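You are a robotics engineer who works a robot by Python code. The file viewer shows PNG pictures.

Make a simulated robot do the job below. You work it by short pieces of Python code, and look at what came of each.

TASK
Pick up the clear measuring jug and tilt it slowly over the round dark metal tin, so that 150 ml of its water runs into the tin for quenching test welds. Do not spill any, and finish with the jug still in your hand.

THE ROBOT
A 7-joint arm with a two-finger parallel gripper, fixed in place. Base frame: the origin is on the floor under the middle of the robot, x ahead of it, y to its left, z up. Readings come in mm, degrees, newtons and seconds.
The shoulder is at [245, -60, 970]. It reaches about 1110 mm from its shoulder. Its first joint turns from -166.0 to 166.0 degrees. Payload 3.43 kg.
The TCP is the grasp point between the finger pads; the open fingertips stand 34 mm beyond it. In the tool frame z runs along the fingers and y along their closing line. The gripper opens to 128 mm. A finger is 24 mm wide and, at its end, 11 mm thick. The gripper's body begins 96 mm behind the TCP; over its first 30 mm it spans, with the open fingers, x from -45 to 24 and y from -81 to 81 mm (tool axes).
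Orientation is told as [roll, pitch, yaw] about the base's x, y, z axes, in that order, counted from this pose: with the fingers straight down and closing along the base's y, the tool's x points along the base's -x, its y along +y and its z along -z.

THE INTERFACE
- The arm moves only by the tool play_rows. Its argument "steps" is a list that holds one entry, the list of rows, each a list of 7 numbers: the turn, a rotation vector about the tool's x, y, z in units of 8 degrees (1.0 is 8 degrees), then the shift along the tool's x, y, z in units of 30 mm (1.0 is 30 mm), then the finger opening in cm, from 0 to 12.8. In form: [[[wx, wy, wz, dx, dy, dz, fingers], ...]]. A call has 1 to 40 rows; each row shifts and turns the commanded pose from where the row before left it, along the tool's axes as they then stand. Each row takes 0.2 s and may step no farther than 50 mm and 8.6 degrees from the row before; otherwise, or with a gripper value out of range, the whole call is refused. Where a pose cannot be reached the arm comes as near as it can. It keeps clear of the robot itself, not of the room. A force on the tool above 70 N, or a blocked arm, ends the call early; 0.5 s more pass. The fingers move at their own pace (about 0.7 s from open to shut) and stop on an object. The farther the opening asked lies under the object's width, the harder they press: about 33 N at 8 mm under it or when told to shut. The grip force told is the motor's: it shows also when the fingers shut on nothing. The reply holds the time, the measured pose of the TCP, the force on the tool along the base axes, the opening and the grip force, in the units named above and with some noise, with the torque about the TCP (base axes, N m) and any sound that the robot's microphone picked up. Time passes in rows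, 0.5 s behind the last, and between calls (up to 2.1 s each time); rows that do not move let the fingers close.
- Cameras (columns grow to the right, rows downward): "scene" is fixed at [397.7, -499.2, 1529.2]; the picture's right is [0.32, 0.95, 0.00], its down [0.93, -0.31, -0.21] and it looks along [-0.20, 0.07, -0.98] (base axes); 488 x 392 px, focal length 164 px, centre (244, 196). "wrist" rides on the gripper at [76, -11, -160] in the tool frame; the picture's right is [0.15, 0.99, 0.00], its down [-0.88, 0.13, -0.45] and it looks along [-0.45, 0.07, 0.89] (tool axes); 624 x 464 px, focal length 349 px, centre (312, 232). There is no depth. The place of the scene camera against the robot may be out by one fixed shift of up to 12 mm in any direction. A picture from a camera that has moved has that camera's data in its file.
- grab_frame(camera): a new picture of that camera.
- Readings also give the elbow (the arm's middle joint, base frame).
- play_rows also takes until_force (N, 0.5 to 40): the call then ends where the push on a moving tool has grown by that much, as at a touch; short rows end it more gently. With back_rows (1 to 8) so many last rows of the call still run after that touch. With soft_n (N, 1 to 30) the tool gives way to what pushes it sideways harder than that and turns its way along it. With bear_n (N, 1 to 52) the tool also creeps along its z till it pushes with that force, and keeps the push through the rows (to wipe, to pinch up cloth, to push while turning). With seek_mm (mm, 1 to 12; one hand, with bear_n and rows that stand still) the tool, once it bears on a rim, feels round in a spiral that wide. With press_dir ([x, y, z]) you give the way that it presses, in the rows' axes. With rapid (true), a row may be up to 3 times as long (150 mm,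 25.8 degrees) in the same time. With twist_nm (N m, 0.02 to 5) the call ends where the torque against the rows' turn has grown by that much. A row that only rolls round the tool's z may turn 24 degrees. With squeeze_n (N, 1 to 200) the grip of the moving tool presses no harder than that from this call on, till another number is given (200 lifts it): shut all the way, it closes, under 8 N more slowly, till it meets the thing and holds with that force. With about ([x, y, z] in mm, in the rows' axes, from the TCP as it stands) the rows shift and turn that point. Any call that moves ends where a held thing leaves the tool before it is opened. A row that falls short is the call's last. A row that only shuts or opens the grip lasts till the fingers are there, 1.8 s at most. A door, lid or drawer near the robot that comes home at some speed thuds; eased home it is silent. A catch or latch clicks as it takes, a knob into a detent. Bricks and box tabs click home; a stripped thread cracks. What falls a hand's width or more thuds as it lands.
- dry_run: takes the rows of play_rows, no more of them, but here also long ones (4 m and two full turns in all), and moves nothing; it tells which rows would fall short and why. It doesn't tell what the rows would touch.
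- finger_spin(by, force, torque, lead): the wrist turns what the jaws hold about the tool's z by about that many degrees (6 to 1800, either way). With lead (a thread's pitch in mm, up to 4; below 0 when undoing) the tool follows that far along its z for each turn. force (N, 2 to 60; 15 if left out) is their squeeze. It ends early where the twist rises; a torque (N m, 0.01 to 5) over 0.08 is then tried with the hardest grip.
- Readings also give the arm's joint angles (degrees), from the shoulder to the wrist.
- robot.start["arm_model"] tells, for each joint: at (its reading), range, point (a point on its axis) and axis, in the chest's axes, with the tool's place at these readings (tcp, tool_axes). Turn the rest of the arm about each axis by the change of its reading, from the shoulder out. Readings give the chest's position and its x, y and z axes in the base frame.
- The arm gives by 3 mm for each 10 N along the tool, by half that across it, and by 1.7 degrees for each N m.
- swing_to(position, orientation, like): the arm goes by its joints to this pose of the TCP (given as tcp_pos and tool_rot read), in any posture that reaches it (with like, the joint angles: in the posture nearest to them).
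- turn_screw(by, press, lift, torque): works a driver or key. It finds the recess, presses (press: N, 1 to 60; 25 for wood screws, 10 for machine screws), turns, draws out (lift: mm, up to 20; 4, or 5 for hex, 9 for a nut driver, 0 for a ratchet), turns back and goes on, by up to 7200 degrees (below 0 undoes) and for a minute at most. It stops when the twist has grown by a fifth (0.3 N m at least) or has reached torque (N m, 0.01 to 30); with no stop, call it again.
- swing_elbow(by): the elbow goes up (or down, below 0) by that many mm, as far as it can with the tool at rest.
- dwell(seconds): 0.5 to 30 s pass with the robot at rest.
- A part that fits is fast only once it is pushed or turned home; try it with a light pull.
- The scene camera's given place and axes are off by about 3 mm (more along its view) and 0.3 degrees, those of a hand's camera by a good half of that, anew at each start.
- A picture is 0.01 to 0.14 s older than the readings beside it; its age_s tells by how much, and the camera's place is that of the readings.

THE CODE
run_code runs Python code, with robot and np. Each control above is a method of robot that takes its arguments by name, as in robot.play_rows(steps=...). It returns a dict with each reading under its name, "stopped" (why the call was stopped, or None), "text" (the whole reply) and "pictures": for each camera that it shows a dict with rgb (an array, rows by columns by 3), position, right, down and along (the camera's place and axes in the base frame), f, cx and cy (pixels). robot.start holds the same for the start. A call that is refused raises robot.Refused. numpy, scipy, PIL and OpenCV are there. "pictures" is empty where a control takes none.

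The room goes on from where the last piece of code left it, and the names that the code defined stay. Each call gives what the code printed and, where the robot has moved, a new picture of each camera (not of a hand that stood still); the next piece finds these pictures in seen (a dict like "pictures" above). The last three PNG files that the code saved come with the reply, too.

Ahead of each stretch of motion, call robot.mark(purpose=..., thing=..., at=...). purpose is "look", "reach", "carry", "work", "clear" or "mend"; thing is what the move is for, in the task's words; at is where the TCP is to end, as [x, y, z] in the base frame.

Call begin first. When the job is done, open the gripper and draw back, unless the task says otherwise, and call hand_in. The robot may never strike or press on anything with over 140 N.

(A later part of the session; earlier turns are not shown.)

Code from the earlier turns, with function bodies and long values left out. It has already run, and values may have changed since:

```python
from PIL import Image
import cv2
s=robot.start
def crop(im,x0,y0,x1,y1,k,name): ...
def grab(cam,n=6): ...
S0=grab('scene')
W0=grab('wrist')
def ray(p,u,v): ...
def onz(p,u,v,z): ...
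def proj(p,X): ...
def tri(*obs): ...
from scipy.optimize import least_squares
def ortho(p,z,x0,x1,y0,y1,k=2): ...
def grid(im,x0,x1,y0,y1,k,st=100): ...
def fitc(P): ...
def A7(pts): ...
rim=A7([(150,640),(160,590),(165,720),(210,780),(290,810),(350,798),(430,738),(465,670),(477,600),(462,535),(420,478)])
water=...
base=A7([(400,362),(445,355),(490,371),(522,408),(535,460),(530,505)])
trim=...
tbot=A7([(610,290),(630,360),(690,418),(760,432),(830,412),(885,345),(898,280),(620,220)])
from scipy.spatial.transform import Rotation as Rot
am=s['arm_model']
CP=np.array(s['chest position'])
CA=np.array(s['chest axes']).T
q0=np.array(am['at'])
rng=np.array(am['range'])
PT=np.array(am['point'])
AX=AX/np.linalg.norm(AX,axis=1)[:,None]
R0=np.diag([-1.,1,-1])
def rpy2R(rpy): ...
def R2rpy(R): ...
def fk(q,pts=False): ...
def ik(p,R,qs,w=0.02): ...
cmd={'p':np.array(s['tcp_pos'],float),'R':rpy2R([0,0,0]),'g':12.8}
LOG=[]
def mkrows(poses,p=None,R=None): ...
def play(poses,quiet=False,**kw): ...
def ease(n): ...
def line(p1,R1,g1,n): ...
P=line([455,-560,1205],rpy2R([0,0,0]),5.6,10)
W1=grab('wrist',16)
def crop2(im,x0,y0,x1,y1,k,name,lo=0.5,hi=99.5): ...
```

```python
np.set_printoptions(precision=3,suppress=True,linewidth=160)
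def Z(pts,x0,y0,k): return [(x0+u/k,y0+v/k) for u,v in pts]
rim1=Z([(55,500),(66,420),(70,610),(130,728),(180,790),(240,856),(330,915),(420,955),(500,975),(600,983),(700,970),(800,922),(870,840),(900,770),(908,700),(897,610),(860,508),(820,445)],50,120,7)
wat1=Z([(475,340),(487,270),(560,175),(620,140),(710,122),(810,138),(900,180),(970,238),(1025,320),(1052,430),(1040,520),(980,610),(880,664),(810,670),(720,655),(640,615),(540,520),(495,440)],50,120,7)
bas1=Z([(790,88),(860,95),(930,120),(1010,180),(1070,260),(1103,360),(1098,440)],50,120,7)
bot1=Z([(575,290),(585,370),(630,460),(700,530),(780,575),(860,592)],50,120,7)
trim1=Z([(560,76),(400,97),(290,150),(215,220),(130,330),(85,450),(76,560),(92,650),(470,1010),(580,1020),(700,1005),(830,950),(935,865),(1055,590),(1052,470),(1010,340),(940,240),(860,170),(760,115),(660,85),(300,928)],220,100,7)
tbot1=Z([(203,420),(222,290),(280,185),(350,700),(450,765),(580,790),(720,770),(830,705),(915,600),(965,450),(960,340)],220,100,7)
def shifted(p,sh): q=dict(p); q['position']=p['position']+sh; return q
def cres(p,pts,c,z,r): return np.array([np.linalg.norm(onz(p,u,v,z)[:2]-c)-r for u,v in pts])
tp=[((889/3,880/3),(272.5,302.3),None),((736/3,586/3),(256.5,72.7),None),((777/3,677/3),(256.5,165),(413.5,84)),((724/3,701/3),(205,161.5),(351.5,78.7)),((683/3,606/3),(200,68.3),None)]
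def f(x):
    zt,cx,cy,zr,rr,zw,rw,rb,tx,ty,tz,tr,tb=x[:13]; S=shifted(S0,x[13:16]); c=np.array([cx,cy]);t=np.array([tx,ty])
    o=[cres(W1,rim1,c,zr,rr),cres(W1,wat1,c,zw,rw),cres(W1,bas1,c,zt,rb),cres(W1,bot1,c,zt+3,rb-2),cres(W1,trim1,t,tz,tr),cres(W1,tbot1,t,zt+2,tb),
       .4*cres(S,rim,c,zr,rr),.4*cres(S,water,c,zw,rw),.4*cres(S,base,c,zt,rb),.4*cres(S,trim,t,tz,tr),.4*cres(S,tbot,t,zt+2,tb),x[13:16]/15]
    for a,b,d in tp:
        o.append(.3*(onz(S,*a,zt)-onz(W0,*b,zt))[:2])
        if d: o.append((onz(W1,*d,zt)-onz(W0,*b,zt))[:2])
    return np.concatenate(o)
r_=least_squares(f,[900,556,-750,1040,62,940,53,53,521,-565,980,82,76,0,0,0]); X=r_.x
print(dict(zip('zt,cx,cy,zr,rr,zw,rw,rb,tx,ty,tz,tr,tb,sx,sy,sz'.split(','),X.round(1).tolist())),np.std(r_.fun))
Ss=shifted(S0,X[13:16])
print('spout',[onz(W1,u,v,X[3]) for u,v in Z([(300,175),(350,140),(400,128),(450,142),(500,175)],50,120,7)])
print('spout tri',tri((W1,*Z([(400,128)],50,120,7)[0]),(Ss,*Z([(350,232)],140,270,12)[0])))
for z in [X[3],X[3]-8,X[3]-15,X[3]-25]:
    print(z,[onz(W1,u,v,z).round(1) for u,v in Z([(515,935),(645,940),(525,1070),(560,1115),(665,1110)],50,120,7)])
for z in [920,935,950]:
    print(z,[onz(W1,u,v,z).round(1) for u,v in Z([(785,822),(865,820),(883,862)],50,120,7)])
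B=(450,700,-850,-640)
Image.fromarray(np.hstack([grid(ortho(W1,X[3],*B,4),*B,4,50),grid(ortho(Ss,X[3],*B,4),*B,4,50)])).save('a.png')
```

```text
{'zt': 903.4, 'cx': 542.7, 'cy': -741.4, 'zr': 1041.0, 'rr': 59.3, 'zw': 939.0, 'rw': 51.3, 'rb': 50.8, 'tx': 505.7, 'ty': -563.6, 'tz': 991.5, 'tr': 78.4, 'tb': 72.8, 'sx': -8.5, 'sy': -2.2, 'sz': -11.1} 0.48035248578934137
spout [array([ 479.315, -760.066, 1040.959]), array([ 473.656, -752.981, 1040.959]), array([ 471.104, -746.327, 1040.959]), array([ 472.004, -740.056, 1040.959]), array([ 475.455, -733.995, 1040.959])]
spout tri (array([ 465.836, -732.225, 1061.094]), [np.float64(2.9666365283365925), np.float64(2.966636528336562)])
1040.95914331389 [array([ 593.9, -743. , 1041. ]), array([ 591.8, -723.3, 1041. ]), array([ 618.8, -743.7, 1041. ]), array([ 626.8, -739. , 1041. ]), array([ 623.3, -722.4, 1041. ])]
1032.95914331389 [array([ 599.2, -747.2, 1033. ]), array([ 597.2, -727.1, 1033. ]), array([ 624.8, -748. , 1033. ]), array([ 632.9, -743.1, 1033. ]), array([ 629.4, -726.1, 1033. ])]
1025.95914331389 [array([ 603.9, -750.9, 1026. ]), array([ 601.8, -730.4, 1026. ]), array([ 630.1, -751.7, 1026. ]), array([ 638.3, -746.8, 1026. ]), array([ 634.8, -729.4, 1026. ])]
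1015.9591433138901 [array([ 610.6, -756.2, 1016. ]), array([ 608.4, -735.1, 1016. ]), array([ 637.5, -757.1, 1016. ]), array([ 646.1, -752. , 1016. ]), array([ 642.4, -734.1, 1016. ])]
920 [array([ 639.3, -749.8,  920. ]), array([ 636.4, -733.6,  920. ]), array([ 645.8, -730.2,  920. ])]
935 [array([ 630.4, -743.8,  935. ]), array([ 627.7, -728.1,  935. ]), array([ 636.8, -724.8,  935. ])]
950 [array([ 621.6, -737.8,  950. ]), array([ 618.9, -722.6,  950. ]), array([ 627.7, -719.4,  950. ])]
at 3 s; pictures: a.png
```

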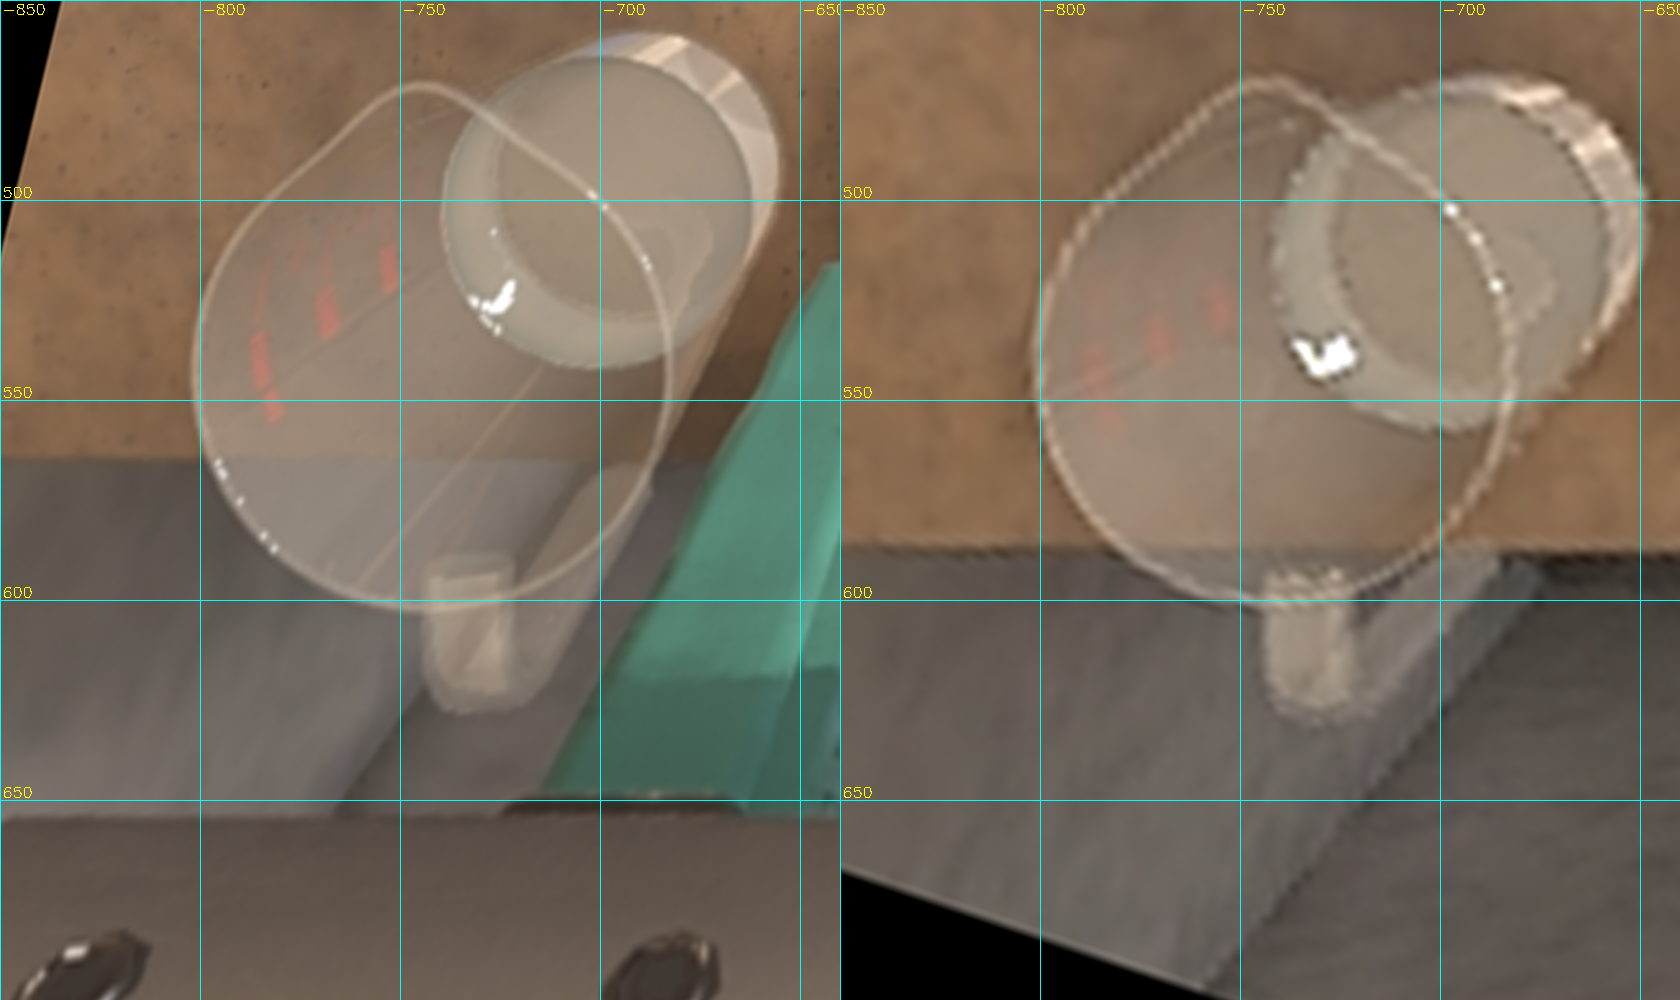

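```python
robot.mark(purpose='reach',thing='clear measuring jug',at=[632,-737,990])
P=line([564,-728,1114],rpy2R([0,0,3]),5.6,9)
r=play(P)
W2=grab('wrist',16); S2=grab('scene')
crop(W2['rgb'],0,0,624,464,2,'a.png')
crop2(W2['rgb'],170,0,410,300,5,'b.png')
```

```text
time: 5.4
tcp_pos: [563.4, -727.6, 1117.0]
tool_rot: [-0.2, 0.0, 2.7]
ft_force: [0.5, -0.1, 0.8]
moment: [-0.01, -0.01, 0.02]
grip_width: 55.9
grip_force: 0.1
joint angles: [65.5, 41.8, 0.2, 40.9, 4.1, 96.8, -72.2]
elbow: [383.7, -365.8, 1280.4]
joints allow a turn about the tool's z of: [80.0, -150.0]
chest position: [258.6, -0.4, 965.6]
chest axes: [[0.9999, 0.0, -0.0137], [0.0, 1.0, 0.0], [0.0137, 0.0, 0.9999]]
cmd [ 564. -728. 1114.] [0. 0. 3.] fk [ 547.268 -727.793 1122.892] stopped None
at 5 s; pictures: scene, wrist, a.png, b.png
```

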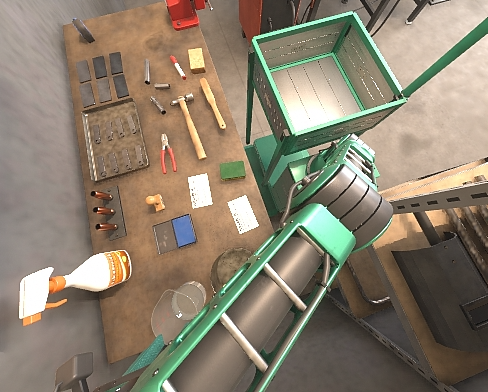

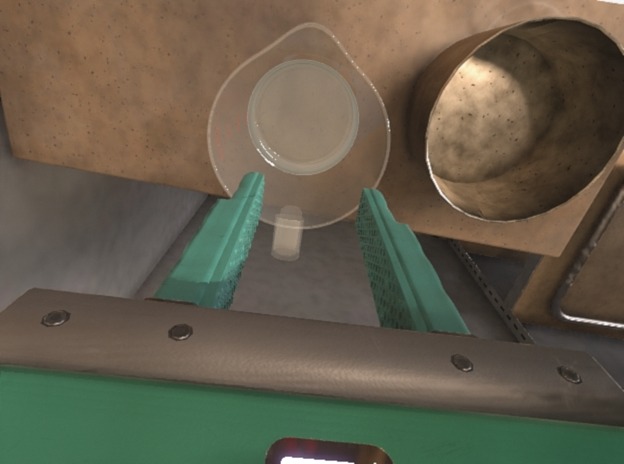

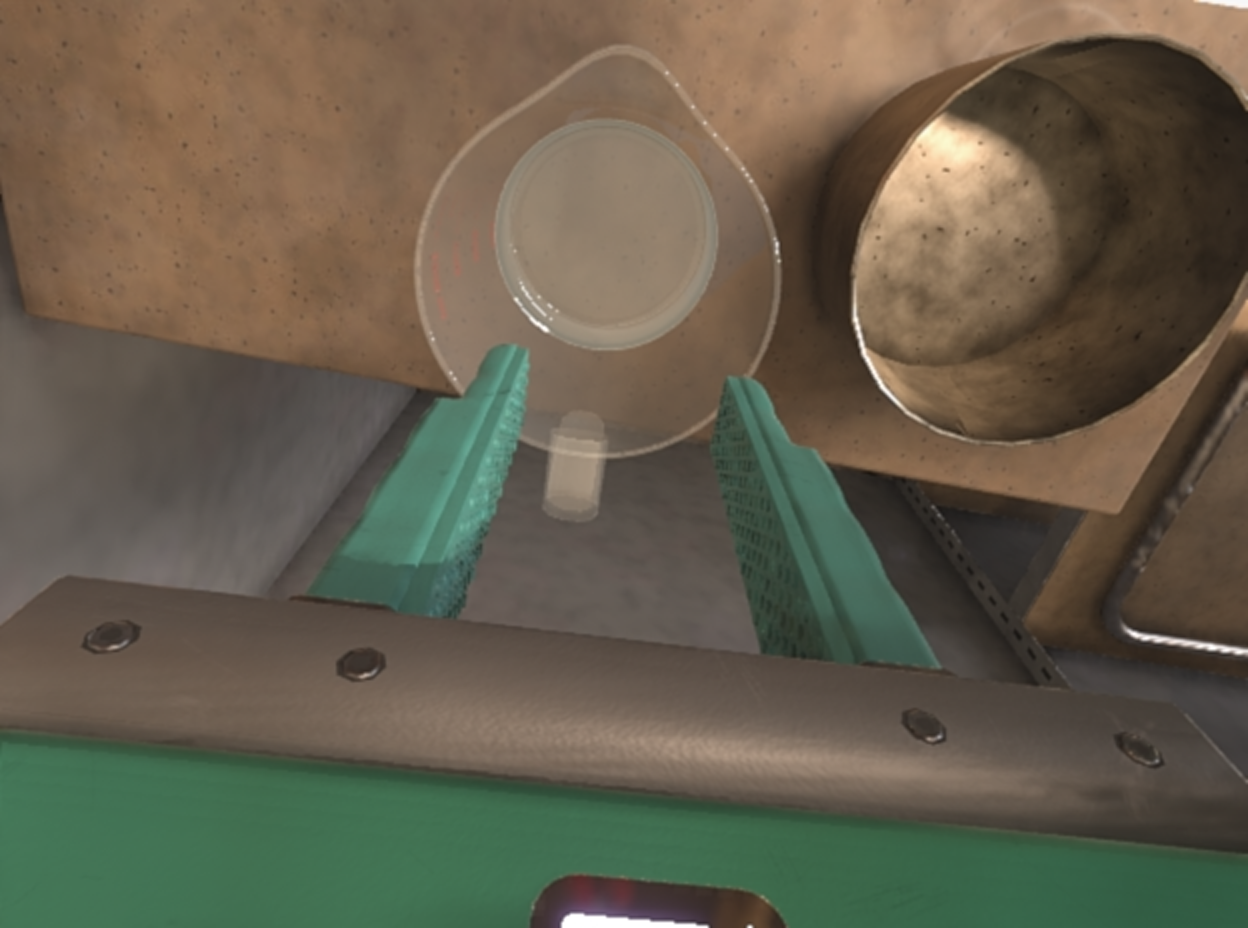

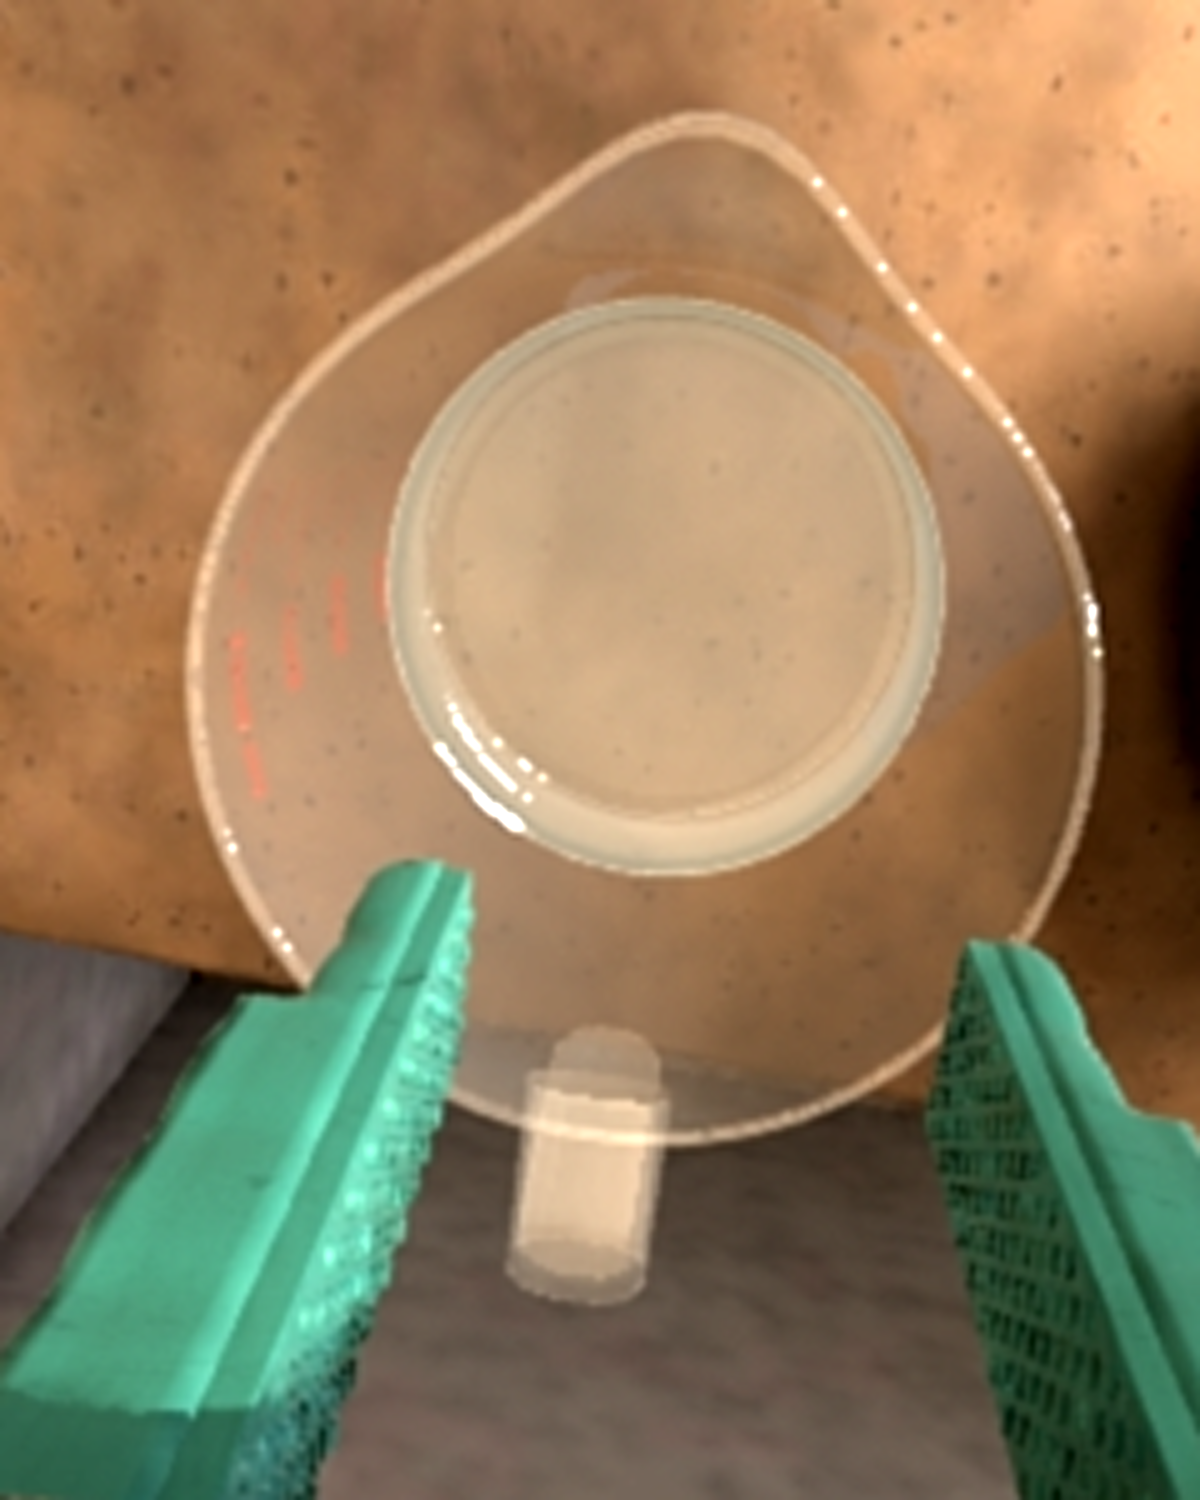

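```python
Z2=lambda pts: Z(pts,170,0,5)
rim2=Z2([(195,660),(205,570),(240,480),(205,760),(230,842),(282,940),(480,1103),(560,1130),(680,1139),(790,1120),(900,1072),(1030,925),(1075,825),(1097,700),(1092,612),(1065,522)])
wat2=Z2([(660,296),(560,315),(470,375),(410,465),(386,580),(405,685),(460,778),(560,850),(670,877),(780,855),(870,785),(925,690),(946,590),(925,475),(865,380),(770,317)])
bot2=Z2([(665,335),(560,358),(470,435),(425,570),(445,680),(540,785),(670,820),(800,780),(885,685),(912,580),(885,460),(790,365)])
trim2=Z([(853,280),(857,330),(885,392),(940,432),(1010,443),(1080,430),(1150,393),(1215,335),(1240,100),(1190,52),(1120,37),(1050,45),(990,72),(930,120),(885,180),(862,235)],0,0,2)
def f(x):
    zt,cx,cy,zr,rr,zw,rw,rb,tx,ty,tz,tr,tb=x[:13]; S=shifted(S0,x[13:16]); c=np.array([cx,cy]);t=np.array([tx,ty]); zb,ri=x[16:18]
    o=[cres(W1,rim1,c,zr,rr),cres(W1,wat1,c,zw,rw),cres(W1,bas1,c,zb,ri),cres(W1,bot1,c,zb,ri),cres(W1,trim1,t,tz,tr),cres(W1,tbot1,t,zt+2,tb),
       cres(W2,rim2,c,zr,rr),cres(W2,wat2,c,zw,rw),cres(W2,bot2,c,zb,ri),cres(W2,trim2,t,tz,tr),[rb-ri-2],
       .4*cres(S,rim,c,zr,rr),.4*cres(S,water,c,zw,rw),.4*cres(S,base,c,zb,ri),.4*cres(S,trim,t,tz,tr),.4*cres(S,tbot,t,zt+2,tb),x[13:16]/15]
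    for a,b,d in tp:
        o.append(.3*(onz(S,*a,zt)-onz(W0,*b,zt))[:2])
        if d: o.append(.5*(onz(W1,*d,zt)-onz(W0,*b,zt))[:2])
    return np.concatenate(o)
r_=least_squares(f,np.r_[X[:16],905,49]); X=r_.x
print(dict(zip('zt,cx,cy,zr,rr,zw,rw,rb,tx,ty,tz,tr,tb,sx,sy,sz,zb,ri'.split(','),X.round(1).tolist())),np.std(r_.fun))
print('spout',tri((W1,*Z([(408,128)],50,120,7)[0]),(W2,*Z2([(712,123)])[0])))
print('handle root L',tri((W1,*Z([(515,935)],50,120,7)[0]),(W2,*Z2([(527,1088)])[0])))
print('handle root R',tri((W1,*Z([(648,935)],50,120,7)[0]),(W2,*Z2([(668,1103)])[0])))
print('handle out',tri((W1,*Z([(610,1125)],50,120,7)[0]),(W2,*Z2([(575,1302)])[0])))
print('handle bottom inner',tri((W1,*Z([(822,812)],50,120,7)[0]),(W2,*Z2([(607,1025)])[0])))
for z in [1035,1030,1025,1020]:
    print(z,[onz(W2,u,v,z).round(1) for u,v in Z2([(527,1088),(668,1103),(506,1265),(647,1280),(575,1302)])])
B=(450,680,-830,-650)
Image.fromarray(np.hstack([grid(ortho(W1,X[3],*B,4.5),*B,4.5,50),grid(ortho(W2,X[3],*B,4.5),*B,4.5,50)])).save('a.png')
sp=Z2([(300,388),(380,310),(470,250),(550,195),(620,148),(670,128),(712,123),(760,135),(817,182),(843,212),(882,267),(937,337),(1008,423)])
for u,v in sp:
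    d=onz(W2,u,v,X[3])[:2]-X[1:3]; print(round(np.degrees(np.arctan2(-d[1],-d[0])),1),round(np.linalg.norm(d),1))
```

```text
{'zt': 898.4, 'cx': 543.2, 'cy': -740.6, 'zr': 1041.6, 'rr': 59.2, 'zw': 939.5, 'rw': 51.5, 'rb': 51.6, 'tx': 507.7, 'ty': -563.4, 'tz': 987.7, 'tr': 79.3, 'tb': 73.4, 'sx': -7.3, 'sy': -2.1, 'sz': -11.6, 'zb': 904.4, 'ri': 49.6} 0.9289713099842744
spout (array([ 471.643, -745.854, 1039.541]), [np.float64(0.344493190334272), np.float64(0.34449319033423664)])
handle root L (array([ 602.035, -748.903, 1029.638]), [np.float64(0.5314656217424236), np.float64(0.5314656217426369)])
handle root R (array([ 598.989, -727.434, 1030.792]), [np.float64(1.2382119177986455), np.float64(1.2382119177985957)])
handle out (array([ 636.185, -735.693, 1032.071]), [np.float64(1.419220954317005), np.float64(1.419220954316863)])
handle bottom inner (array([ 629.917, -737.288,  932.243]), [np.float64(1.1247885245759666), np.float64(1.1247885245757316)])
1035 [array([ 600. , -748.6, 1035. ]), array([ 598.3, -727.3, 1035. ]), array([ 631.3, -747.3, 1035. ]), array([ 629.7, -724.8, 1035. ]), array([ 636. , -735.4, 1035. ])]
1030 [array([ 602.4, -748.7, 1030. ]), array([ 600.7, -727. , 1030. ]), array([ 634.4, -747.4, 1030. ]), array([ 632.6, -724.5, 1030. ]), array([ 639.1, -735.3, 1030. ])]
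1025 [array([ 604.8, -748.9, 1025. ]), array([ 603. , -726.7, 1025. ]), array([ 637.4, -747.5, 1025. ]), array([ 635.6, -724.1, 1025. ]), array([ 642.2, -735.1, 1025. ])]
1020 [array([ 607.2, -749. , 1020. ]), array([ 605.3, -726.3, 1020. ]), array([ 640.4, -747.6, 1020. ]), array([ 638.6, -723.7, 1020. ]), array([ 645.4, -735. , 1020. ])]
55.2 59.6
42.2 60.0
30.0 61.1
20.1 64.3
12.6 68.3
7.9 70.4
4.0 71.3
-0.5 71.1
-6.9 68.2
-10.3 66.4
-16.2 63.2
-25.4 60.5
-38.1 59.8
at 5 s; pictures: a.png
```

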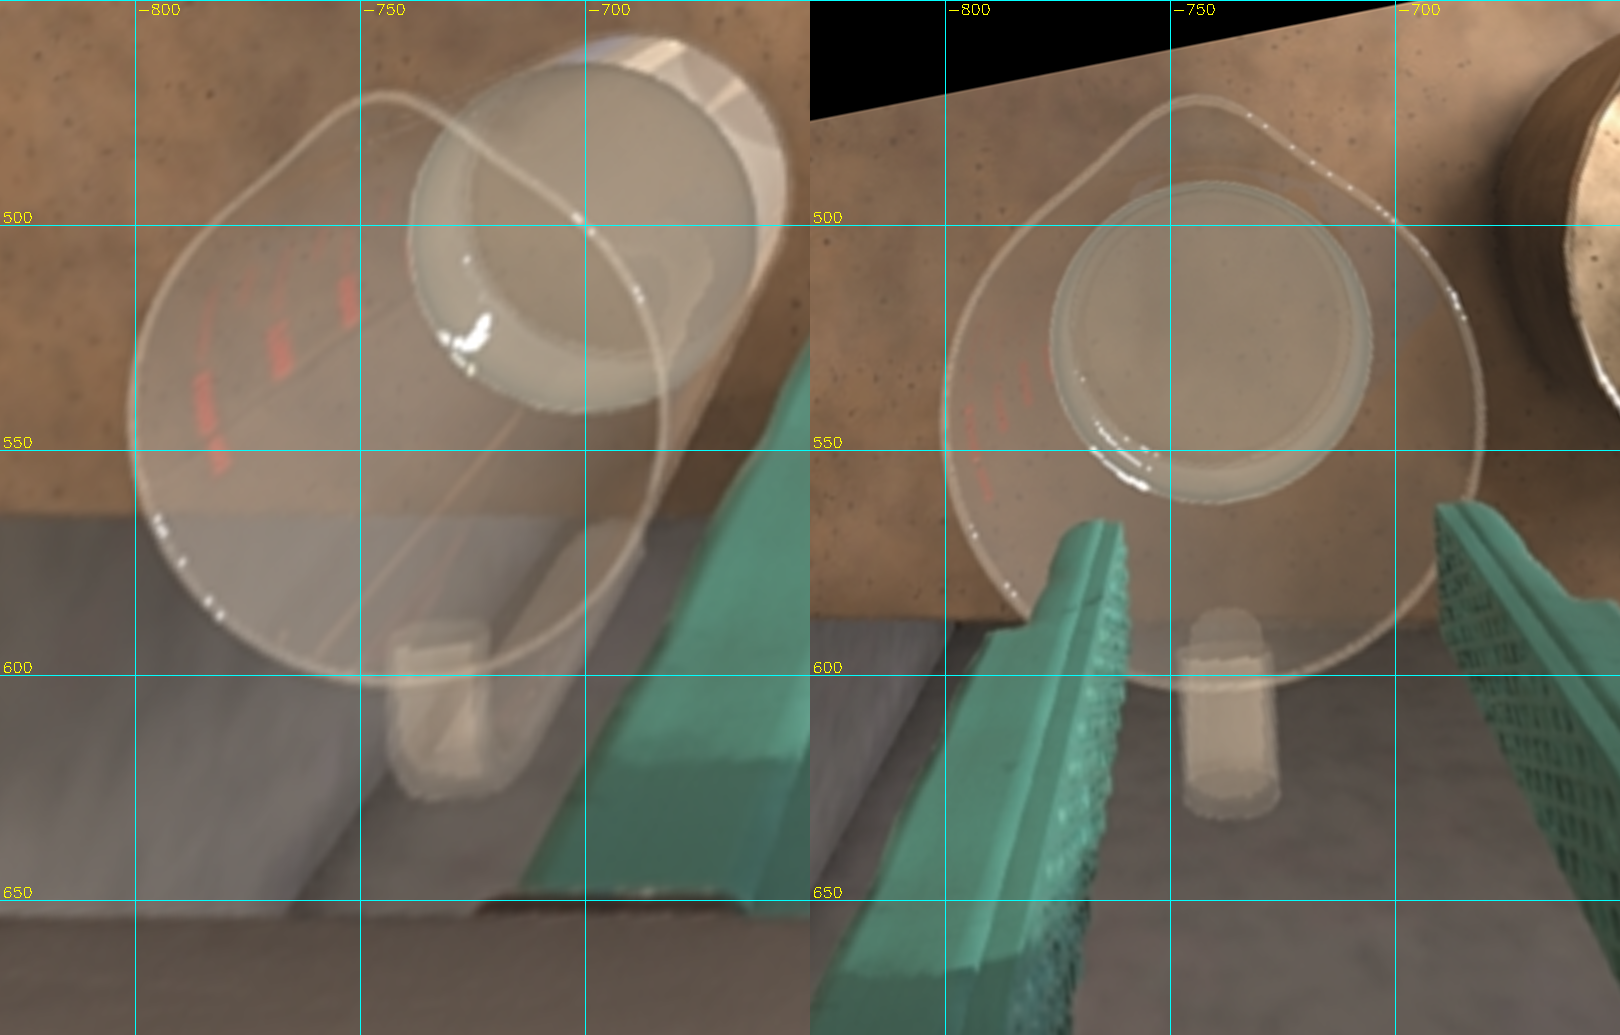

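```python
def bez(P,t):
    P=[np.array(p,float) for p in P]
    while len(P)>1: P=[a*(1-t)+b*t for a,b in zip(P[:-1],P[1:])]
    return P[0]
G=np.array([632.,-736.1,987]); RG=rpy2R([0,0,3])
Pa=[(bez([cmd['p'],[625,-736,1104],[632,-736.1,1080],G],e),RG,5.6) for e in ease(12)]
for p,_,_ in Pa: print(p.round(0),end='')
print(robot.dry_run(steps=[mkrows(Pa)])['text'])
# finger check
Rm=rpy2R(r['tool_rot']);pm=np.array(r['tcp_pos'])
im=cv2.resize(W2['rgb'][150:340,180:460],None,fx=4,fy=4,interpolation=cv2.INTER_CUBIC)
for a in (-12,12):
  for b in (-28,28):
    for c in (34,0,-34):
        u,v=proj(W2,pm+Rm@np.array([a,b,c]))[0]; cv2.circle(im,(int((u-180)*4),int((v-150)*4)),3,(255,0,0),-1)
Image.fromarray(im).save('a.png')
# pouring poses
LIP=np.array([160.,0,-54])  # tool frame
qn=np.array(r['joint angles'])
for yaw in [3,-20,-45,-65]:
    q=qn
    for th,lipz in [(0,1160),(30,1100),(55,1040),(70,1020),(80,1020)]:
        R=rpy2R([0,-th,yaw]); fw=-np.array([np.cos(np.radians(yaw)),np.sin(np.radians(yaw)),0])
        p=np.array([507,-563.5,lipz])-fw*20-R@LIP
        q,e=ik(p+R@np.array([16,0,0]),R,q); print(yaw,th,p.round(0),q.round(0),round(e,1),fk(q,True)[2][[3,5]].round(0).tolist())
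```

```text
[ 567. -728. 1113.][ 576. -730. 1112.][ 587. -731. 1109.][ 600. -733. 1103.][ 612. -734. 1094.][ 621. -735. 1082.][ 627. -736. 1065.][ 630. -736. 1045.][ 631. -736. 1024.][ 632. -736. 1005.][ 632. -736.  992.][ 632. -736.  987.]every row is in reach
3 0 [ 687. -554. 1106.] [ 49.  28.   3.  68.  13.  84. -63.] 0.0 [[409.0, -247.0, 1354.0], [671.0, -555.0, 1357.0]]
3 30 [ 692. -554. 1133.] [ 86.  23.  35.  83. -25.  59. -35.] 0.0 [[283.0, -268.0, 1375.0], [553.0, -561.0, 1343.0]]
3 55 [ 663. -555. 1140.] [103.  24.  39.  96. -46.  34. -35.] 0.0 [[222.0, -273.0, 1374.0], [448.0, -567.0, 1271.0]]
3 70 [ 632. -557. 1152.] [111.  27.  41. 103. -57.  22. -40.] 0.0 [[187.0, -288.0, 1362.0], [391.0, -570.0, 1223.0]]
3 80 [ 608. -558. 1168.] [115.  30.  42. 105. -64.  16. -43.] 0.0 [[161.0, -302.0, 1349.0], [358.0, -571.0, 1196.0]]
-20 0 [ 676. -625. 1106.] [ 51.  35.   0.  55.  23.  90. -53.] 0.0 [[435.0, -291.0, 1317.0], [661.0, -620.0, 1357.0]]
-20 30 [ 681. -627. 1133.] [ 81.  23.  28.  81. -12.  54. -26.] 0.0 [[298.0, -265.0, 1376.0], [550.0, -579.0, 1343.0]]
-20 55 [ 654. -617. 1140.] [ 96.  17.  29. 101. -33.  20. -26.] 0.0 [[250.0, -228.0, 1395.0], [452.0, -543.0, 1271.0]]
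-20 70 [ 625. -606. 1152.] [103.  16.  29. 111. -46.   3. -32.] 0.0 [[229.0, -224.0, 1396.0], [398.0, -524.0, 1223.0]]
-20 80 [ 602. -598. 1168.] [107.  18.  28. 115. -55.  -6. -39.] 0.0 [[214.0, -231.0, 1393.0], [367.0, -513.0, 1196.0]]
-45 0 [ 634. -691. 1106.] [ 53.  42.  -5.  42.  31.  96. -42.] 0.0 [[445.0, -334.0, 1278.0], [623.0, -680.0, 1357.0]]
-45 30 [ 638. -695. 1133.] [ 76.  23.  21.  79.   2.  50. -15.] 0.0 [[313.0, -261.0, 1375.0], [540.0, -596.0, 1343.0]]
-45 55 [ 617. -674. 1140.] [ 84.  12.  20. 104. -14.  11. -12.] 0.0 [[274.0, -193.0, 1407.0], [465.0, -522.0, 1271.0]]
-45 70 [ 596. -652. 1152.] [ 88.   9.  19. 116. -22. -11. -16.] 0.0 [[263.0, -168.0, 1414.0], [425.0, -482.0, 1223.0]]
-45 80 [ 578. -635. 1168.] [ 91.   8.  17. 123. -30. -24. -21.] 0.0 [[257.0, -161.0, 1416.0], [402.0, -458.0, 1196.0]]
-65 0 [ 583. -727. 1106.] [ 57.  45.  -8.  37.  36.  99. -33.] 0.0 [[436.0, -358.0, 1260.0], [576.0, -712.0, 1357.0]]
-65 30 [ 585. -732. 1133.] [71. 22. 15. 78. 13. 49. -6.] 0.0 [[323.0, -257.0, 1375.0], [527.0, -605.0, 1343.0]]
-65 55 [ 573. -705. 1140.] [ 74.  11.  15. 105.   6.   9.  -0.] 0.0 [[290.0, -180.0, 1409.0], [482.0, -510.0, 1271.0]]
-65 70 [ 560. -677. 1152.] [ 75.   7.  15. 118.   6. -14.   1.] 0.0 [[281.0, -149.0, 1417.0], [458.0, -459.0, 1223.0]]
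-65 80 [ 550. -655. 1168.] [ 75.   5.  15. 125.   6. -29.   3.] 0.0 [[277.0, -134.0, 1420.0], [444.0, -428.0, 1196.0]]
at 5 s; pictures: scene, wrist, a.png
```

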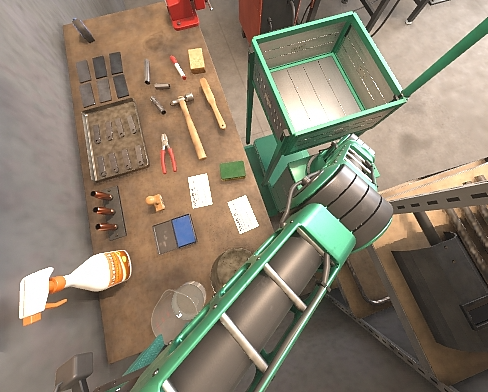

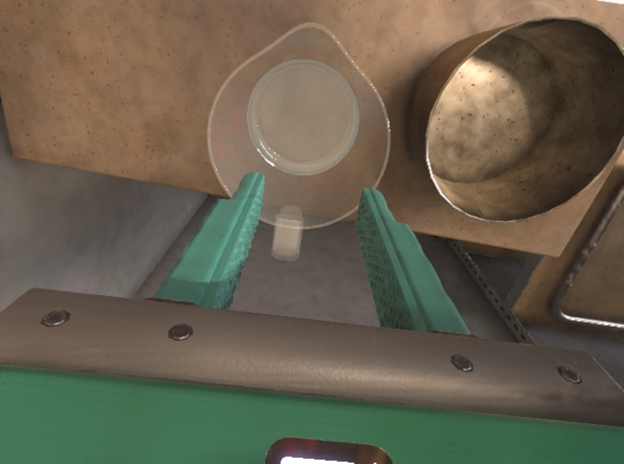

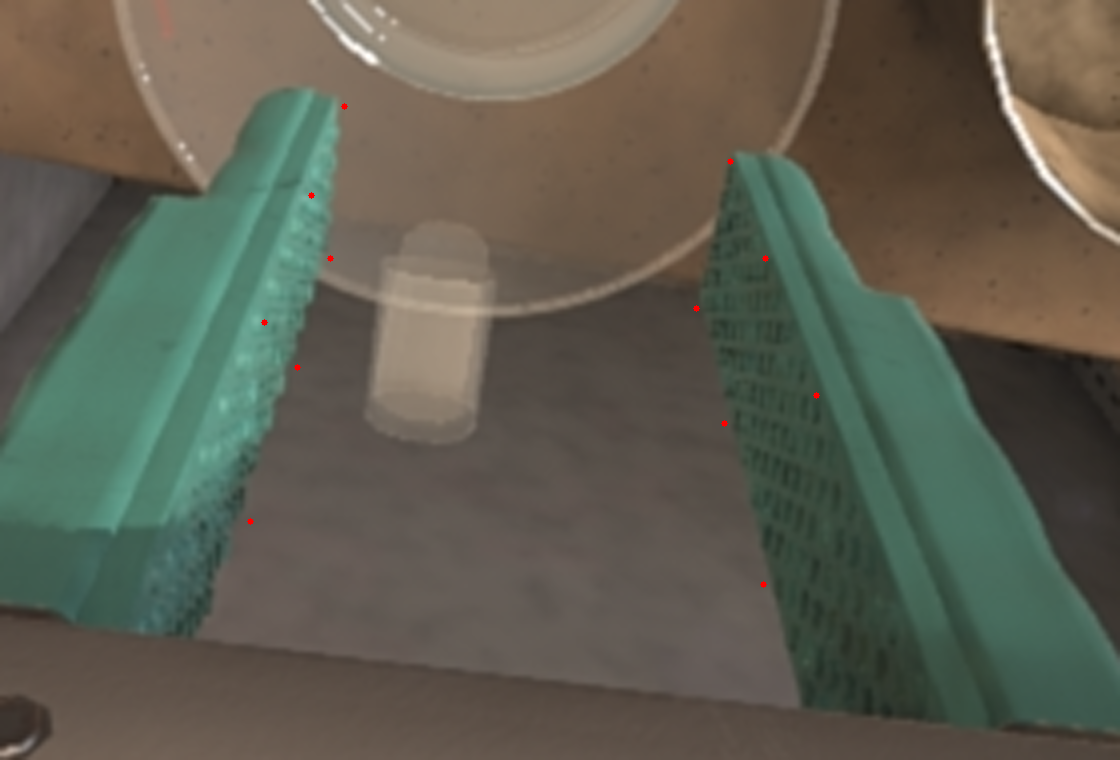

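```python
robot.mark(purpose='reach',thing='clear measuring jug',at=G.tolist())
r=play(Pa)
W3=grab('wrist',16); S3=grab('scene')
crop(W3['rgb'],0,0,624,464,2,'a.png')
```

```text
time: 8.4
tcp_pos: [629.2, -736.1, 988.1]
tool_rot: [-0.1, 0.1, 2.7]
ft_force: [0.5, -0.2, -0.1]
moment: [-0.02, -0.02, -0.02]
grip_width: 55.9
grip_force: 0.1
joint angles: [61.2, 47.6, 2.2, 48.1, 9.8, 83.8, -72.4]
elbow: [423.8, -378.3, 1249.8]
joints allow a turn about the tool's z of: [290.0, -170.0]
chest position: [258.7, -0.5, 965.6]
chest axes: [[0.9999, 0.0, -0.0137], [0.0, 1.0, 0.0001], [0.0137, -0.0001, 0.9999]]
cmd [ 632.  -736.1  987. ] [0. 0. 3.] fk [ 617.481 -736.511  996.016] stopped None
at 8 s; pictures: scene, wrist, a.png
```

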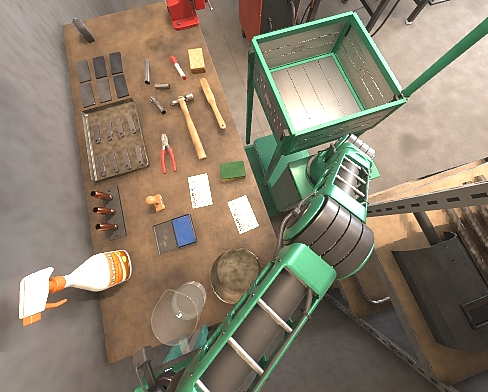

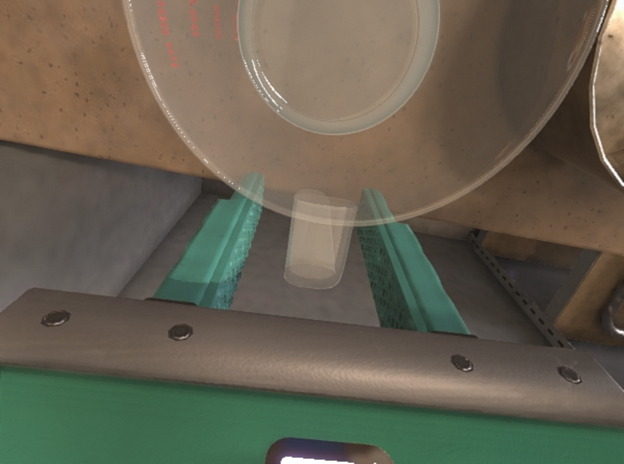

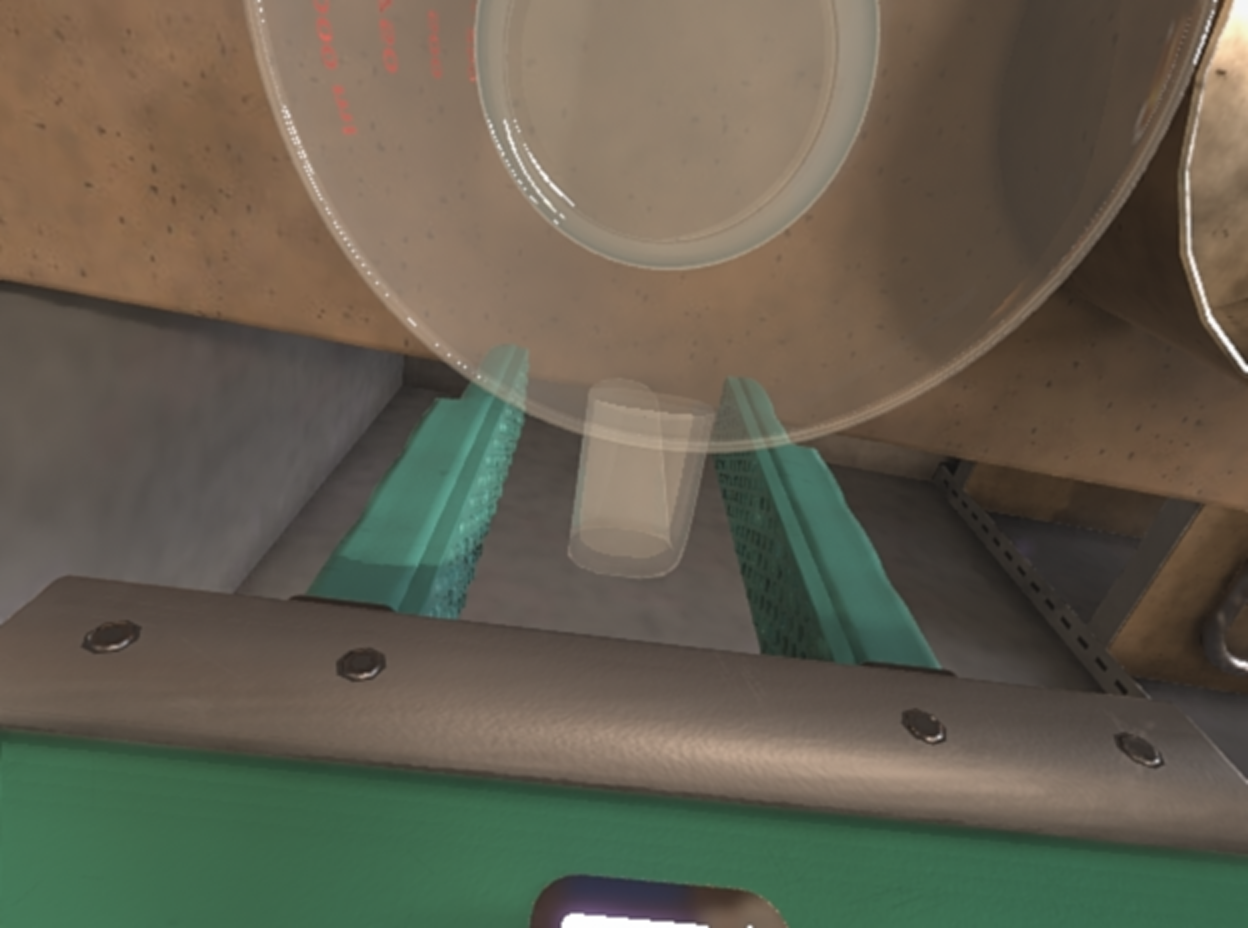

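```python
Rm=rpy2R(r['tool_rot']);pm=np.array(r['tcp_pos'])
H=lambda pts: Z(pts,0,0,2)
for n,a,b,c in [('out',(610,1125),(575,1302),(622,576)),('bot',(822,812),(607,1025),(622,380)),('rootL',(515,935),(527,1088),(588,402)),('rootR',(648,935),(668,1103),(714,417))]:
    Xh,e=tri((W1,*Z([a],50,120,7)[0]),(W2,*Z2([b])[0]),(W3,*H([c])[0])); print(n,Xh,np.round(e,1),Rm.T@(Xh-pm))
for u,v in H([(568,550),(684,563)]): print(Rm.T@(onz(W3,u,v,1029)-pm))
rim3=H([(254,5),(285,110),(340,232),(412,322),(480,378),(560,420),(650,442),(740,444),(850,421),(950,368),(1040,290),(1130,180),(1195,60)])
wat3=H([(476,10),(480,90),(505,165),(560,230),(610,259),(670,270),(740,255),(800,218),(850,148),(875,70),(880,15)])
for z in (1038,1040,1042,1044): print(z,fitc([onz(W3,u,v,z) for u,v in rim3]),fitc([onz(W2,u,v,z) for u,v in rim2]),fitc([onz(W1,u,v,z) for u,v in rim1]))
for z in (934,937,940,943): print(z,fitc([onz(W3,u,v,z) for u,v in wat3]),fitc([onz(W2,u,v,z) for u,v in wat2]),fitc([onz(W1,u,v,z) for u,v in wat1]))
d=robot.dwell(seconds=2); print(d['text']); print(d.keys())
crop2(W3['rgb'],120,0,270,90,8,'a.png')
```

```text
out [ 635.473 -735.256 1033.206] [1.5 1.4 0.4] [ -6.227   0.469 -45.118]
bot [ 630.143 -736.79   933.031] [1.8 0.6 1.4] [-1.005 -0.637 55.068]
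rootL [ 601.357 -748.344 1030.806] [0.6 0.7 0.5] [ 28.464 -10.993 -42.637]
rootR [ 598.146 -726.583 1033.005] [1.7 1.2 1.2] [ 30.649  10.891 -44.871]
[ -4.734 -10.417 -40.89 ]
[ -4.348  13.356 -40.931]
1038 (array([ 541.083, -739.016,   62.595]), np.float64(0.32943709425660306)) (array([ 543.873, -740.215,   60.574]), np.float64(0.369191901833249)) (array([ 543.919, -743.169,   59.925]), np.float64(0.3275375542695419))
1040 (array([ 541.324, -739.23 ,   61.446]), np.float64(0.3233868262261657)) (array([ 543.385, -740.232,   60.061]), np.float64(0.36606712907122363)) (array([ 542.896, -742.115,   59.559]), np.float64(0.3255330404735187))
1042 (array([ 541.565, -739.445,   60.296]), np.float64(0.31733655819574946)) (array([ 542.897, -740.248,   59.548]), np.float64(0.36294235630919336)) (array([ 541.874, -741.06 ,   59.192]), np.float64(0.3235285266775089))
1044 (array([ 541.806, -739.659,   59.146]), np.float64(0.31128629016532544)) (array([ 542.409, -740.265,   59.036]), np.float64(0.35981758354716975)) (array([ 540.851, -740.006,   58.825]), np.float64(0.32152401288146354))
934 (array([ 541.769, -739.096,   53.094]), np.float64(0.21143479529742373)) (array([ 544.062, -740.327,   52.563]), np.float64(0.29126369779508743)) (array([ 544.745, -743.354,   51.93 ]), np.float64(0.41556676886991495))
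937 (array([ 541.944, -739.26 ,   52.346]), np.float64(0.20845544167652547)) (array([ 543.552, -740.344,   52.099]), np.float64(0.2886959896158915)) (array([ 543.575, -742.153,   51.568]), np.float64(0.4126728498666483))
940 (array([ 542.119, -739.423,   51.598]), np.float64(0.20547608805560352)) (array([ 543.042, -740.36 ,   51.636]), np.float64(0.2861282814366712)) (array([ 542.406, -740.952,   51.207]), np.float64(0.4097789308633738))
943 (array([ 542.295, -739.587,   50.849]), np.float64(0.20249673443469643)) (array([ 542.532, -740.377,   51.172]), np.float64(0.28356057325748063)) (array([ 541.236, -739.751,   50.845]), np.float64(0.4068850118600976))
time: 10.4
tcp_pos: [629.3, -736.2, 987.8]
tool_rot: [-0.2, 0.1, 2.8]
ft_force: [-0.1, -0.4, 0.5]
mean force: [0.01, 0.12, 0.12]
moment: [0.0, 0.01, 0.02]
grip_width: 55.9
grip_force: 0.0
joint angles: [61.2, 47.6, 2.2, 48.1, 9.8, 83.8, -72.4]
elbow: [423.8, -378.3, 1249.8]
chest position: [258.7, -0.5, 965.6]
chest axes: [[0.9999, 0.0, -0.0137], [0.0, 1.0, 0.0001], [0.0137, -0.0001, 0.9999]]
dict_keys(['stopped', 'text', 'time', 'tcp_pos', 'tool_rot', 'ft_force', 'mean force', 'moment', 'grip_width', 'grip_force', 'joint angles', 'elbow', 'chest position', 'chest axes', 'pictures'])
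at 10 s; pictures: scene, wrist, a.png
```

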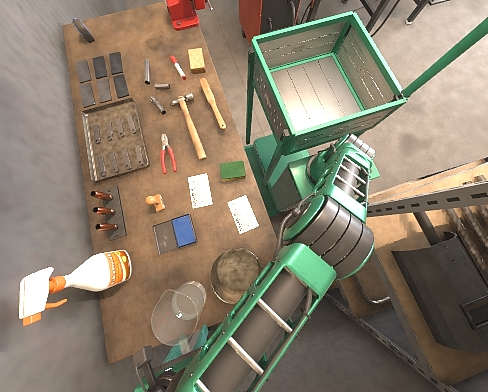

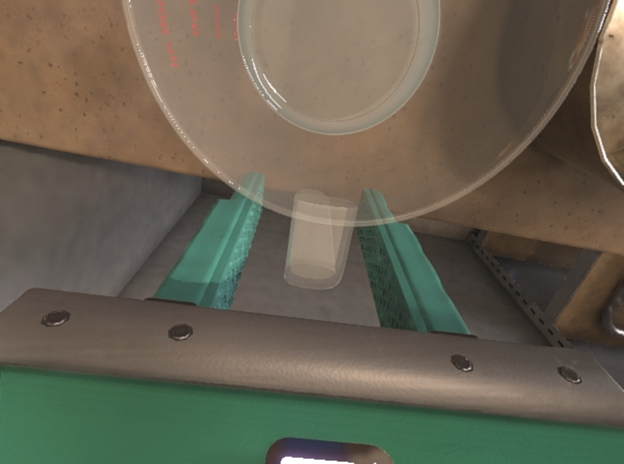

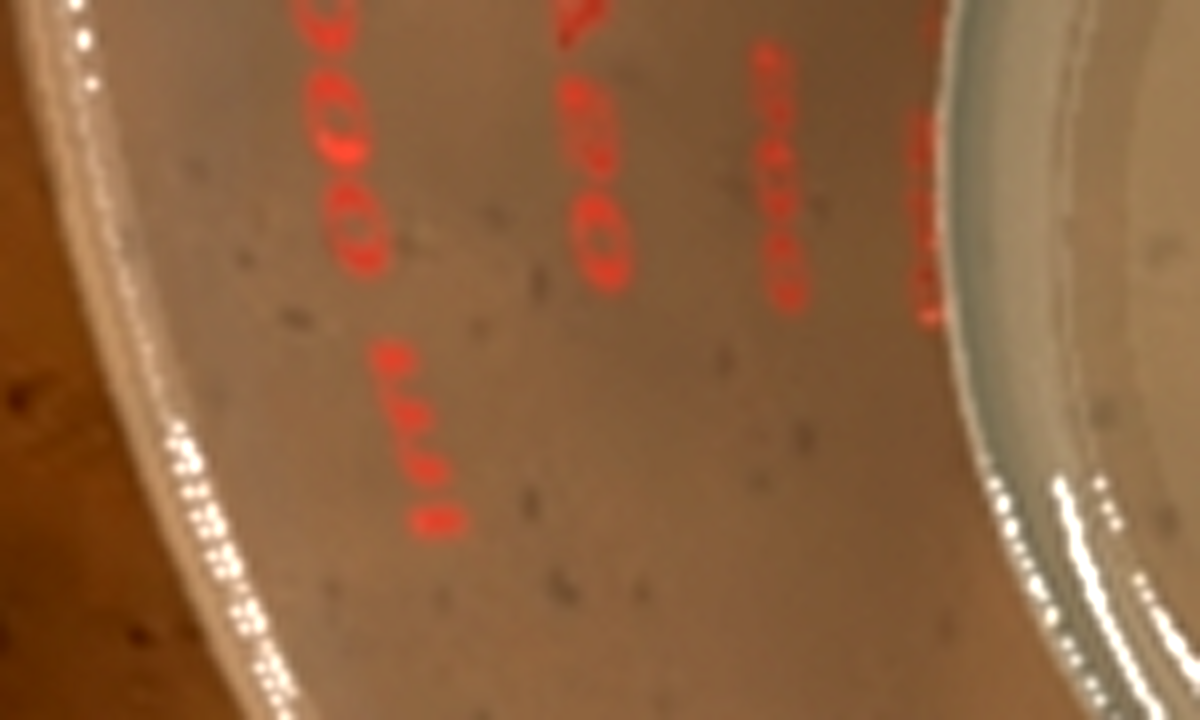

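```python
robot.mark(purpose='reach',thing='clear measuring jug',at=G.tolist())
r=play([(G,RG,0.0)]*2)
W4=grab('wrist',16); r4=r
crop(W4['rgb'],0,0,624,464,2,'a.png')
def unwrap(p,c,k=5):
    zs=np.arange(1050,895,-1/k); an=np.radians(np.arange(200,300,1/k))
    A,Zz=np.meshgrid(an,zs); R=49.9+(Zz-904.4)*0.0625+1.0
    P=np.c_[(c[0]+R*np.cos(A)).ravel(),(c[1]+R*np.sin(A)).ravel(),Zz.ravel()]
    uv=proj(p,P).astype(np.float32)-.5
    im=cv2.remap(p['rgb'],uv[:,0].reshape(A.shape),uv[:,1].reshape(A.shape),cv2.INTER_CUBIC)
    im=((im.astype(float)-70)*2).clip(0,255).astype(np.uint8)
    for z in range(900,1050,10):
        cv2.line(im,(0,(1050-z)*k),(12,(1050-z)*k),(0,255,255),1);cv2.putText(im,str(z),(14,(1050-z)*k+4),0,0.4,(0,255,255),1)
    return im
Image.fromarray(np.hstack([unwrap(W1,(542,-740.8)),unwrap(W2,(542.9,-740.3)),unwrap(W3,(542,-739.5))])).save('b.png')
```

```text
time: 11.4
tcp_pos: [629.3, -735.7, 988.2]
tool_rot: [-0.2, 0.2, 2.8]
ft_force: [1.8, 1.3, 0.7]
mean force: [0.65, 0.22, 0.65]
moment: [-0.02, -0.2, -0.05]
grip_width: 21.7
grip_force: 33.0
joint angles: [61.1, 47.6, 2.0, 48.1, 9.8, 83.9, -72.3]
elbow: [420.9, -377.9, 1246.1]
joints allow a turn about the tool's z of: [290.0, -170.0]
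chest position: [258.7, -0.5, 965.6]
chest axes: [[0.9999, 0.0, -0.0137], [0.0, 1.0, 0.0], [0.0137, 0.0, 0.9999]]
cmd [ 632.  -736.1  987. ] [0. 0. 3.] fk [ 616.977 -736.293  996.016] stopped None
at 11 s; pictures: scene, wrist, a.png, b.png
```

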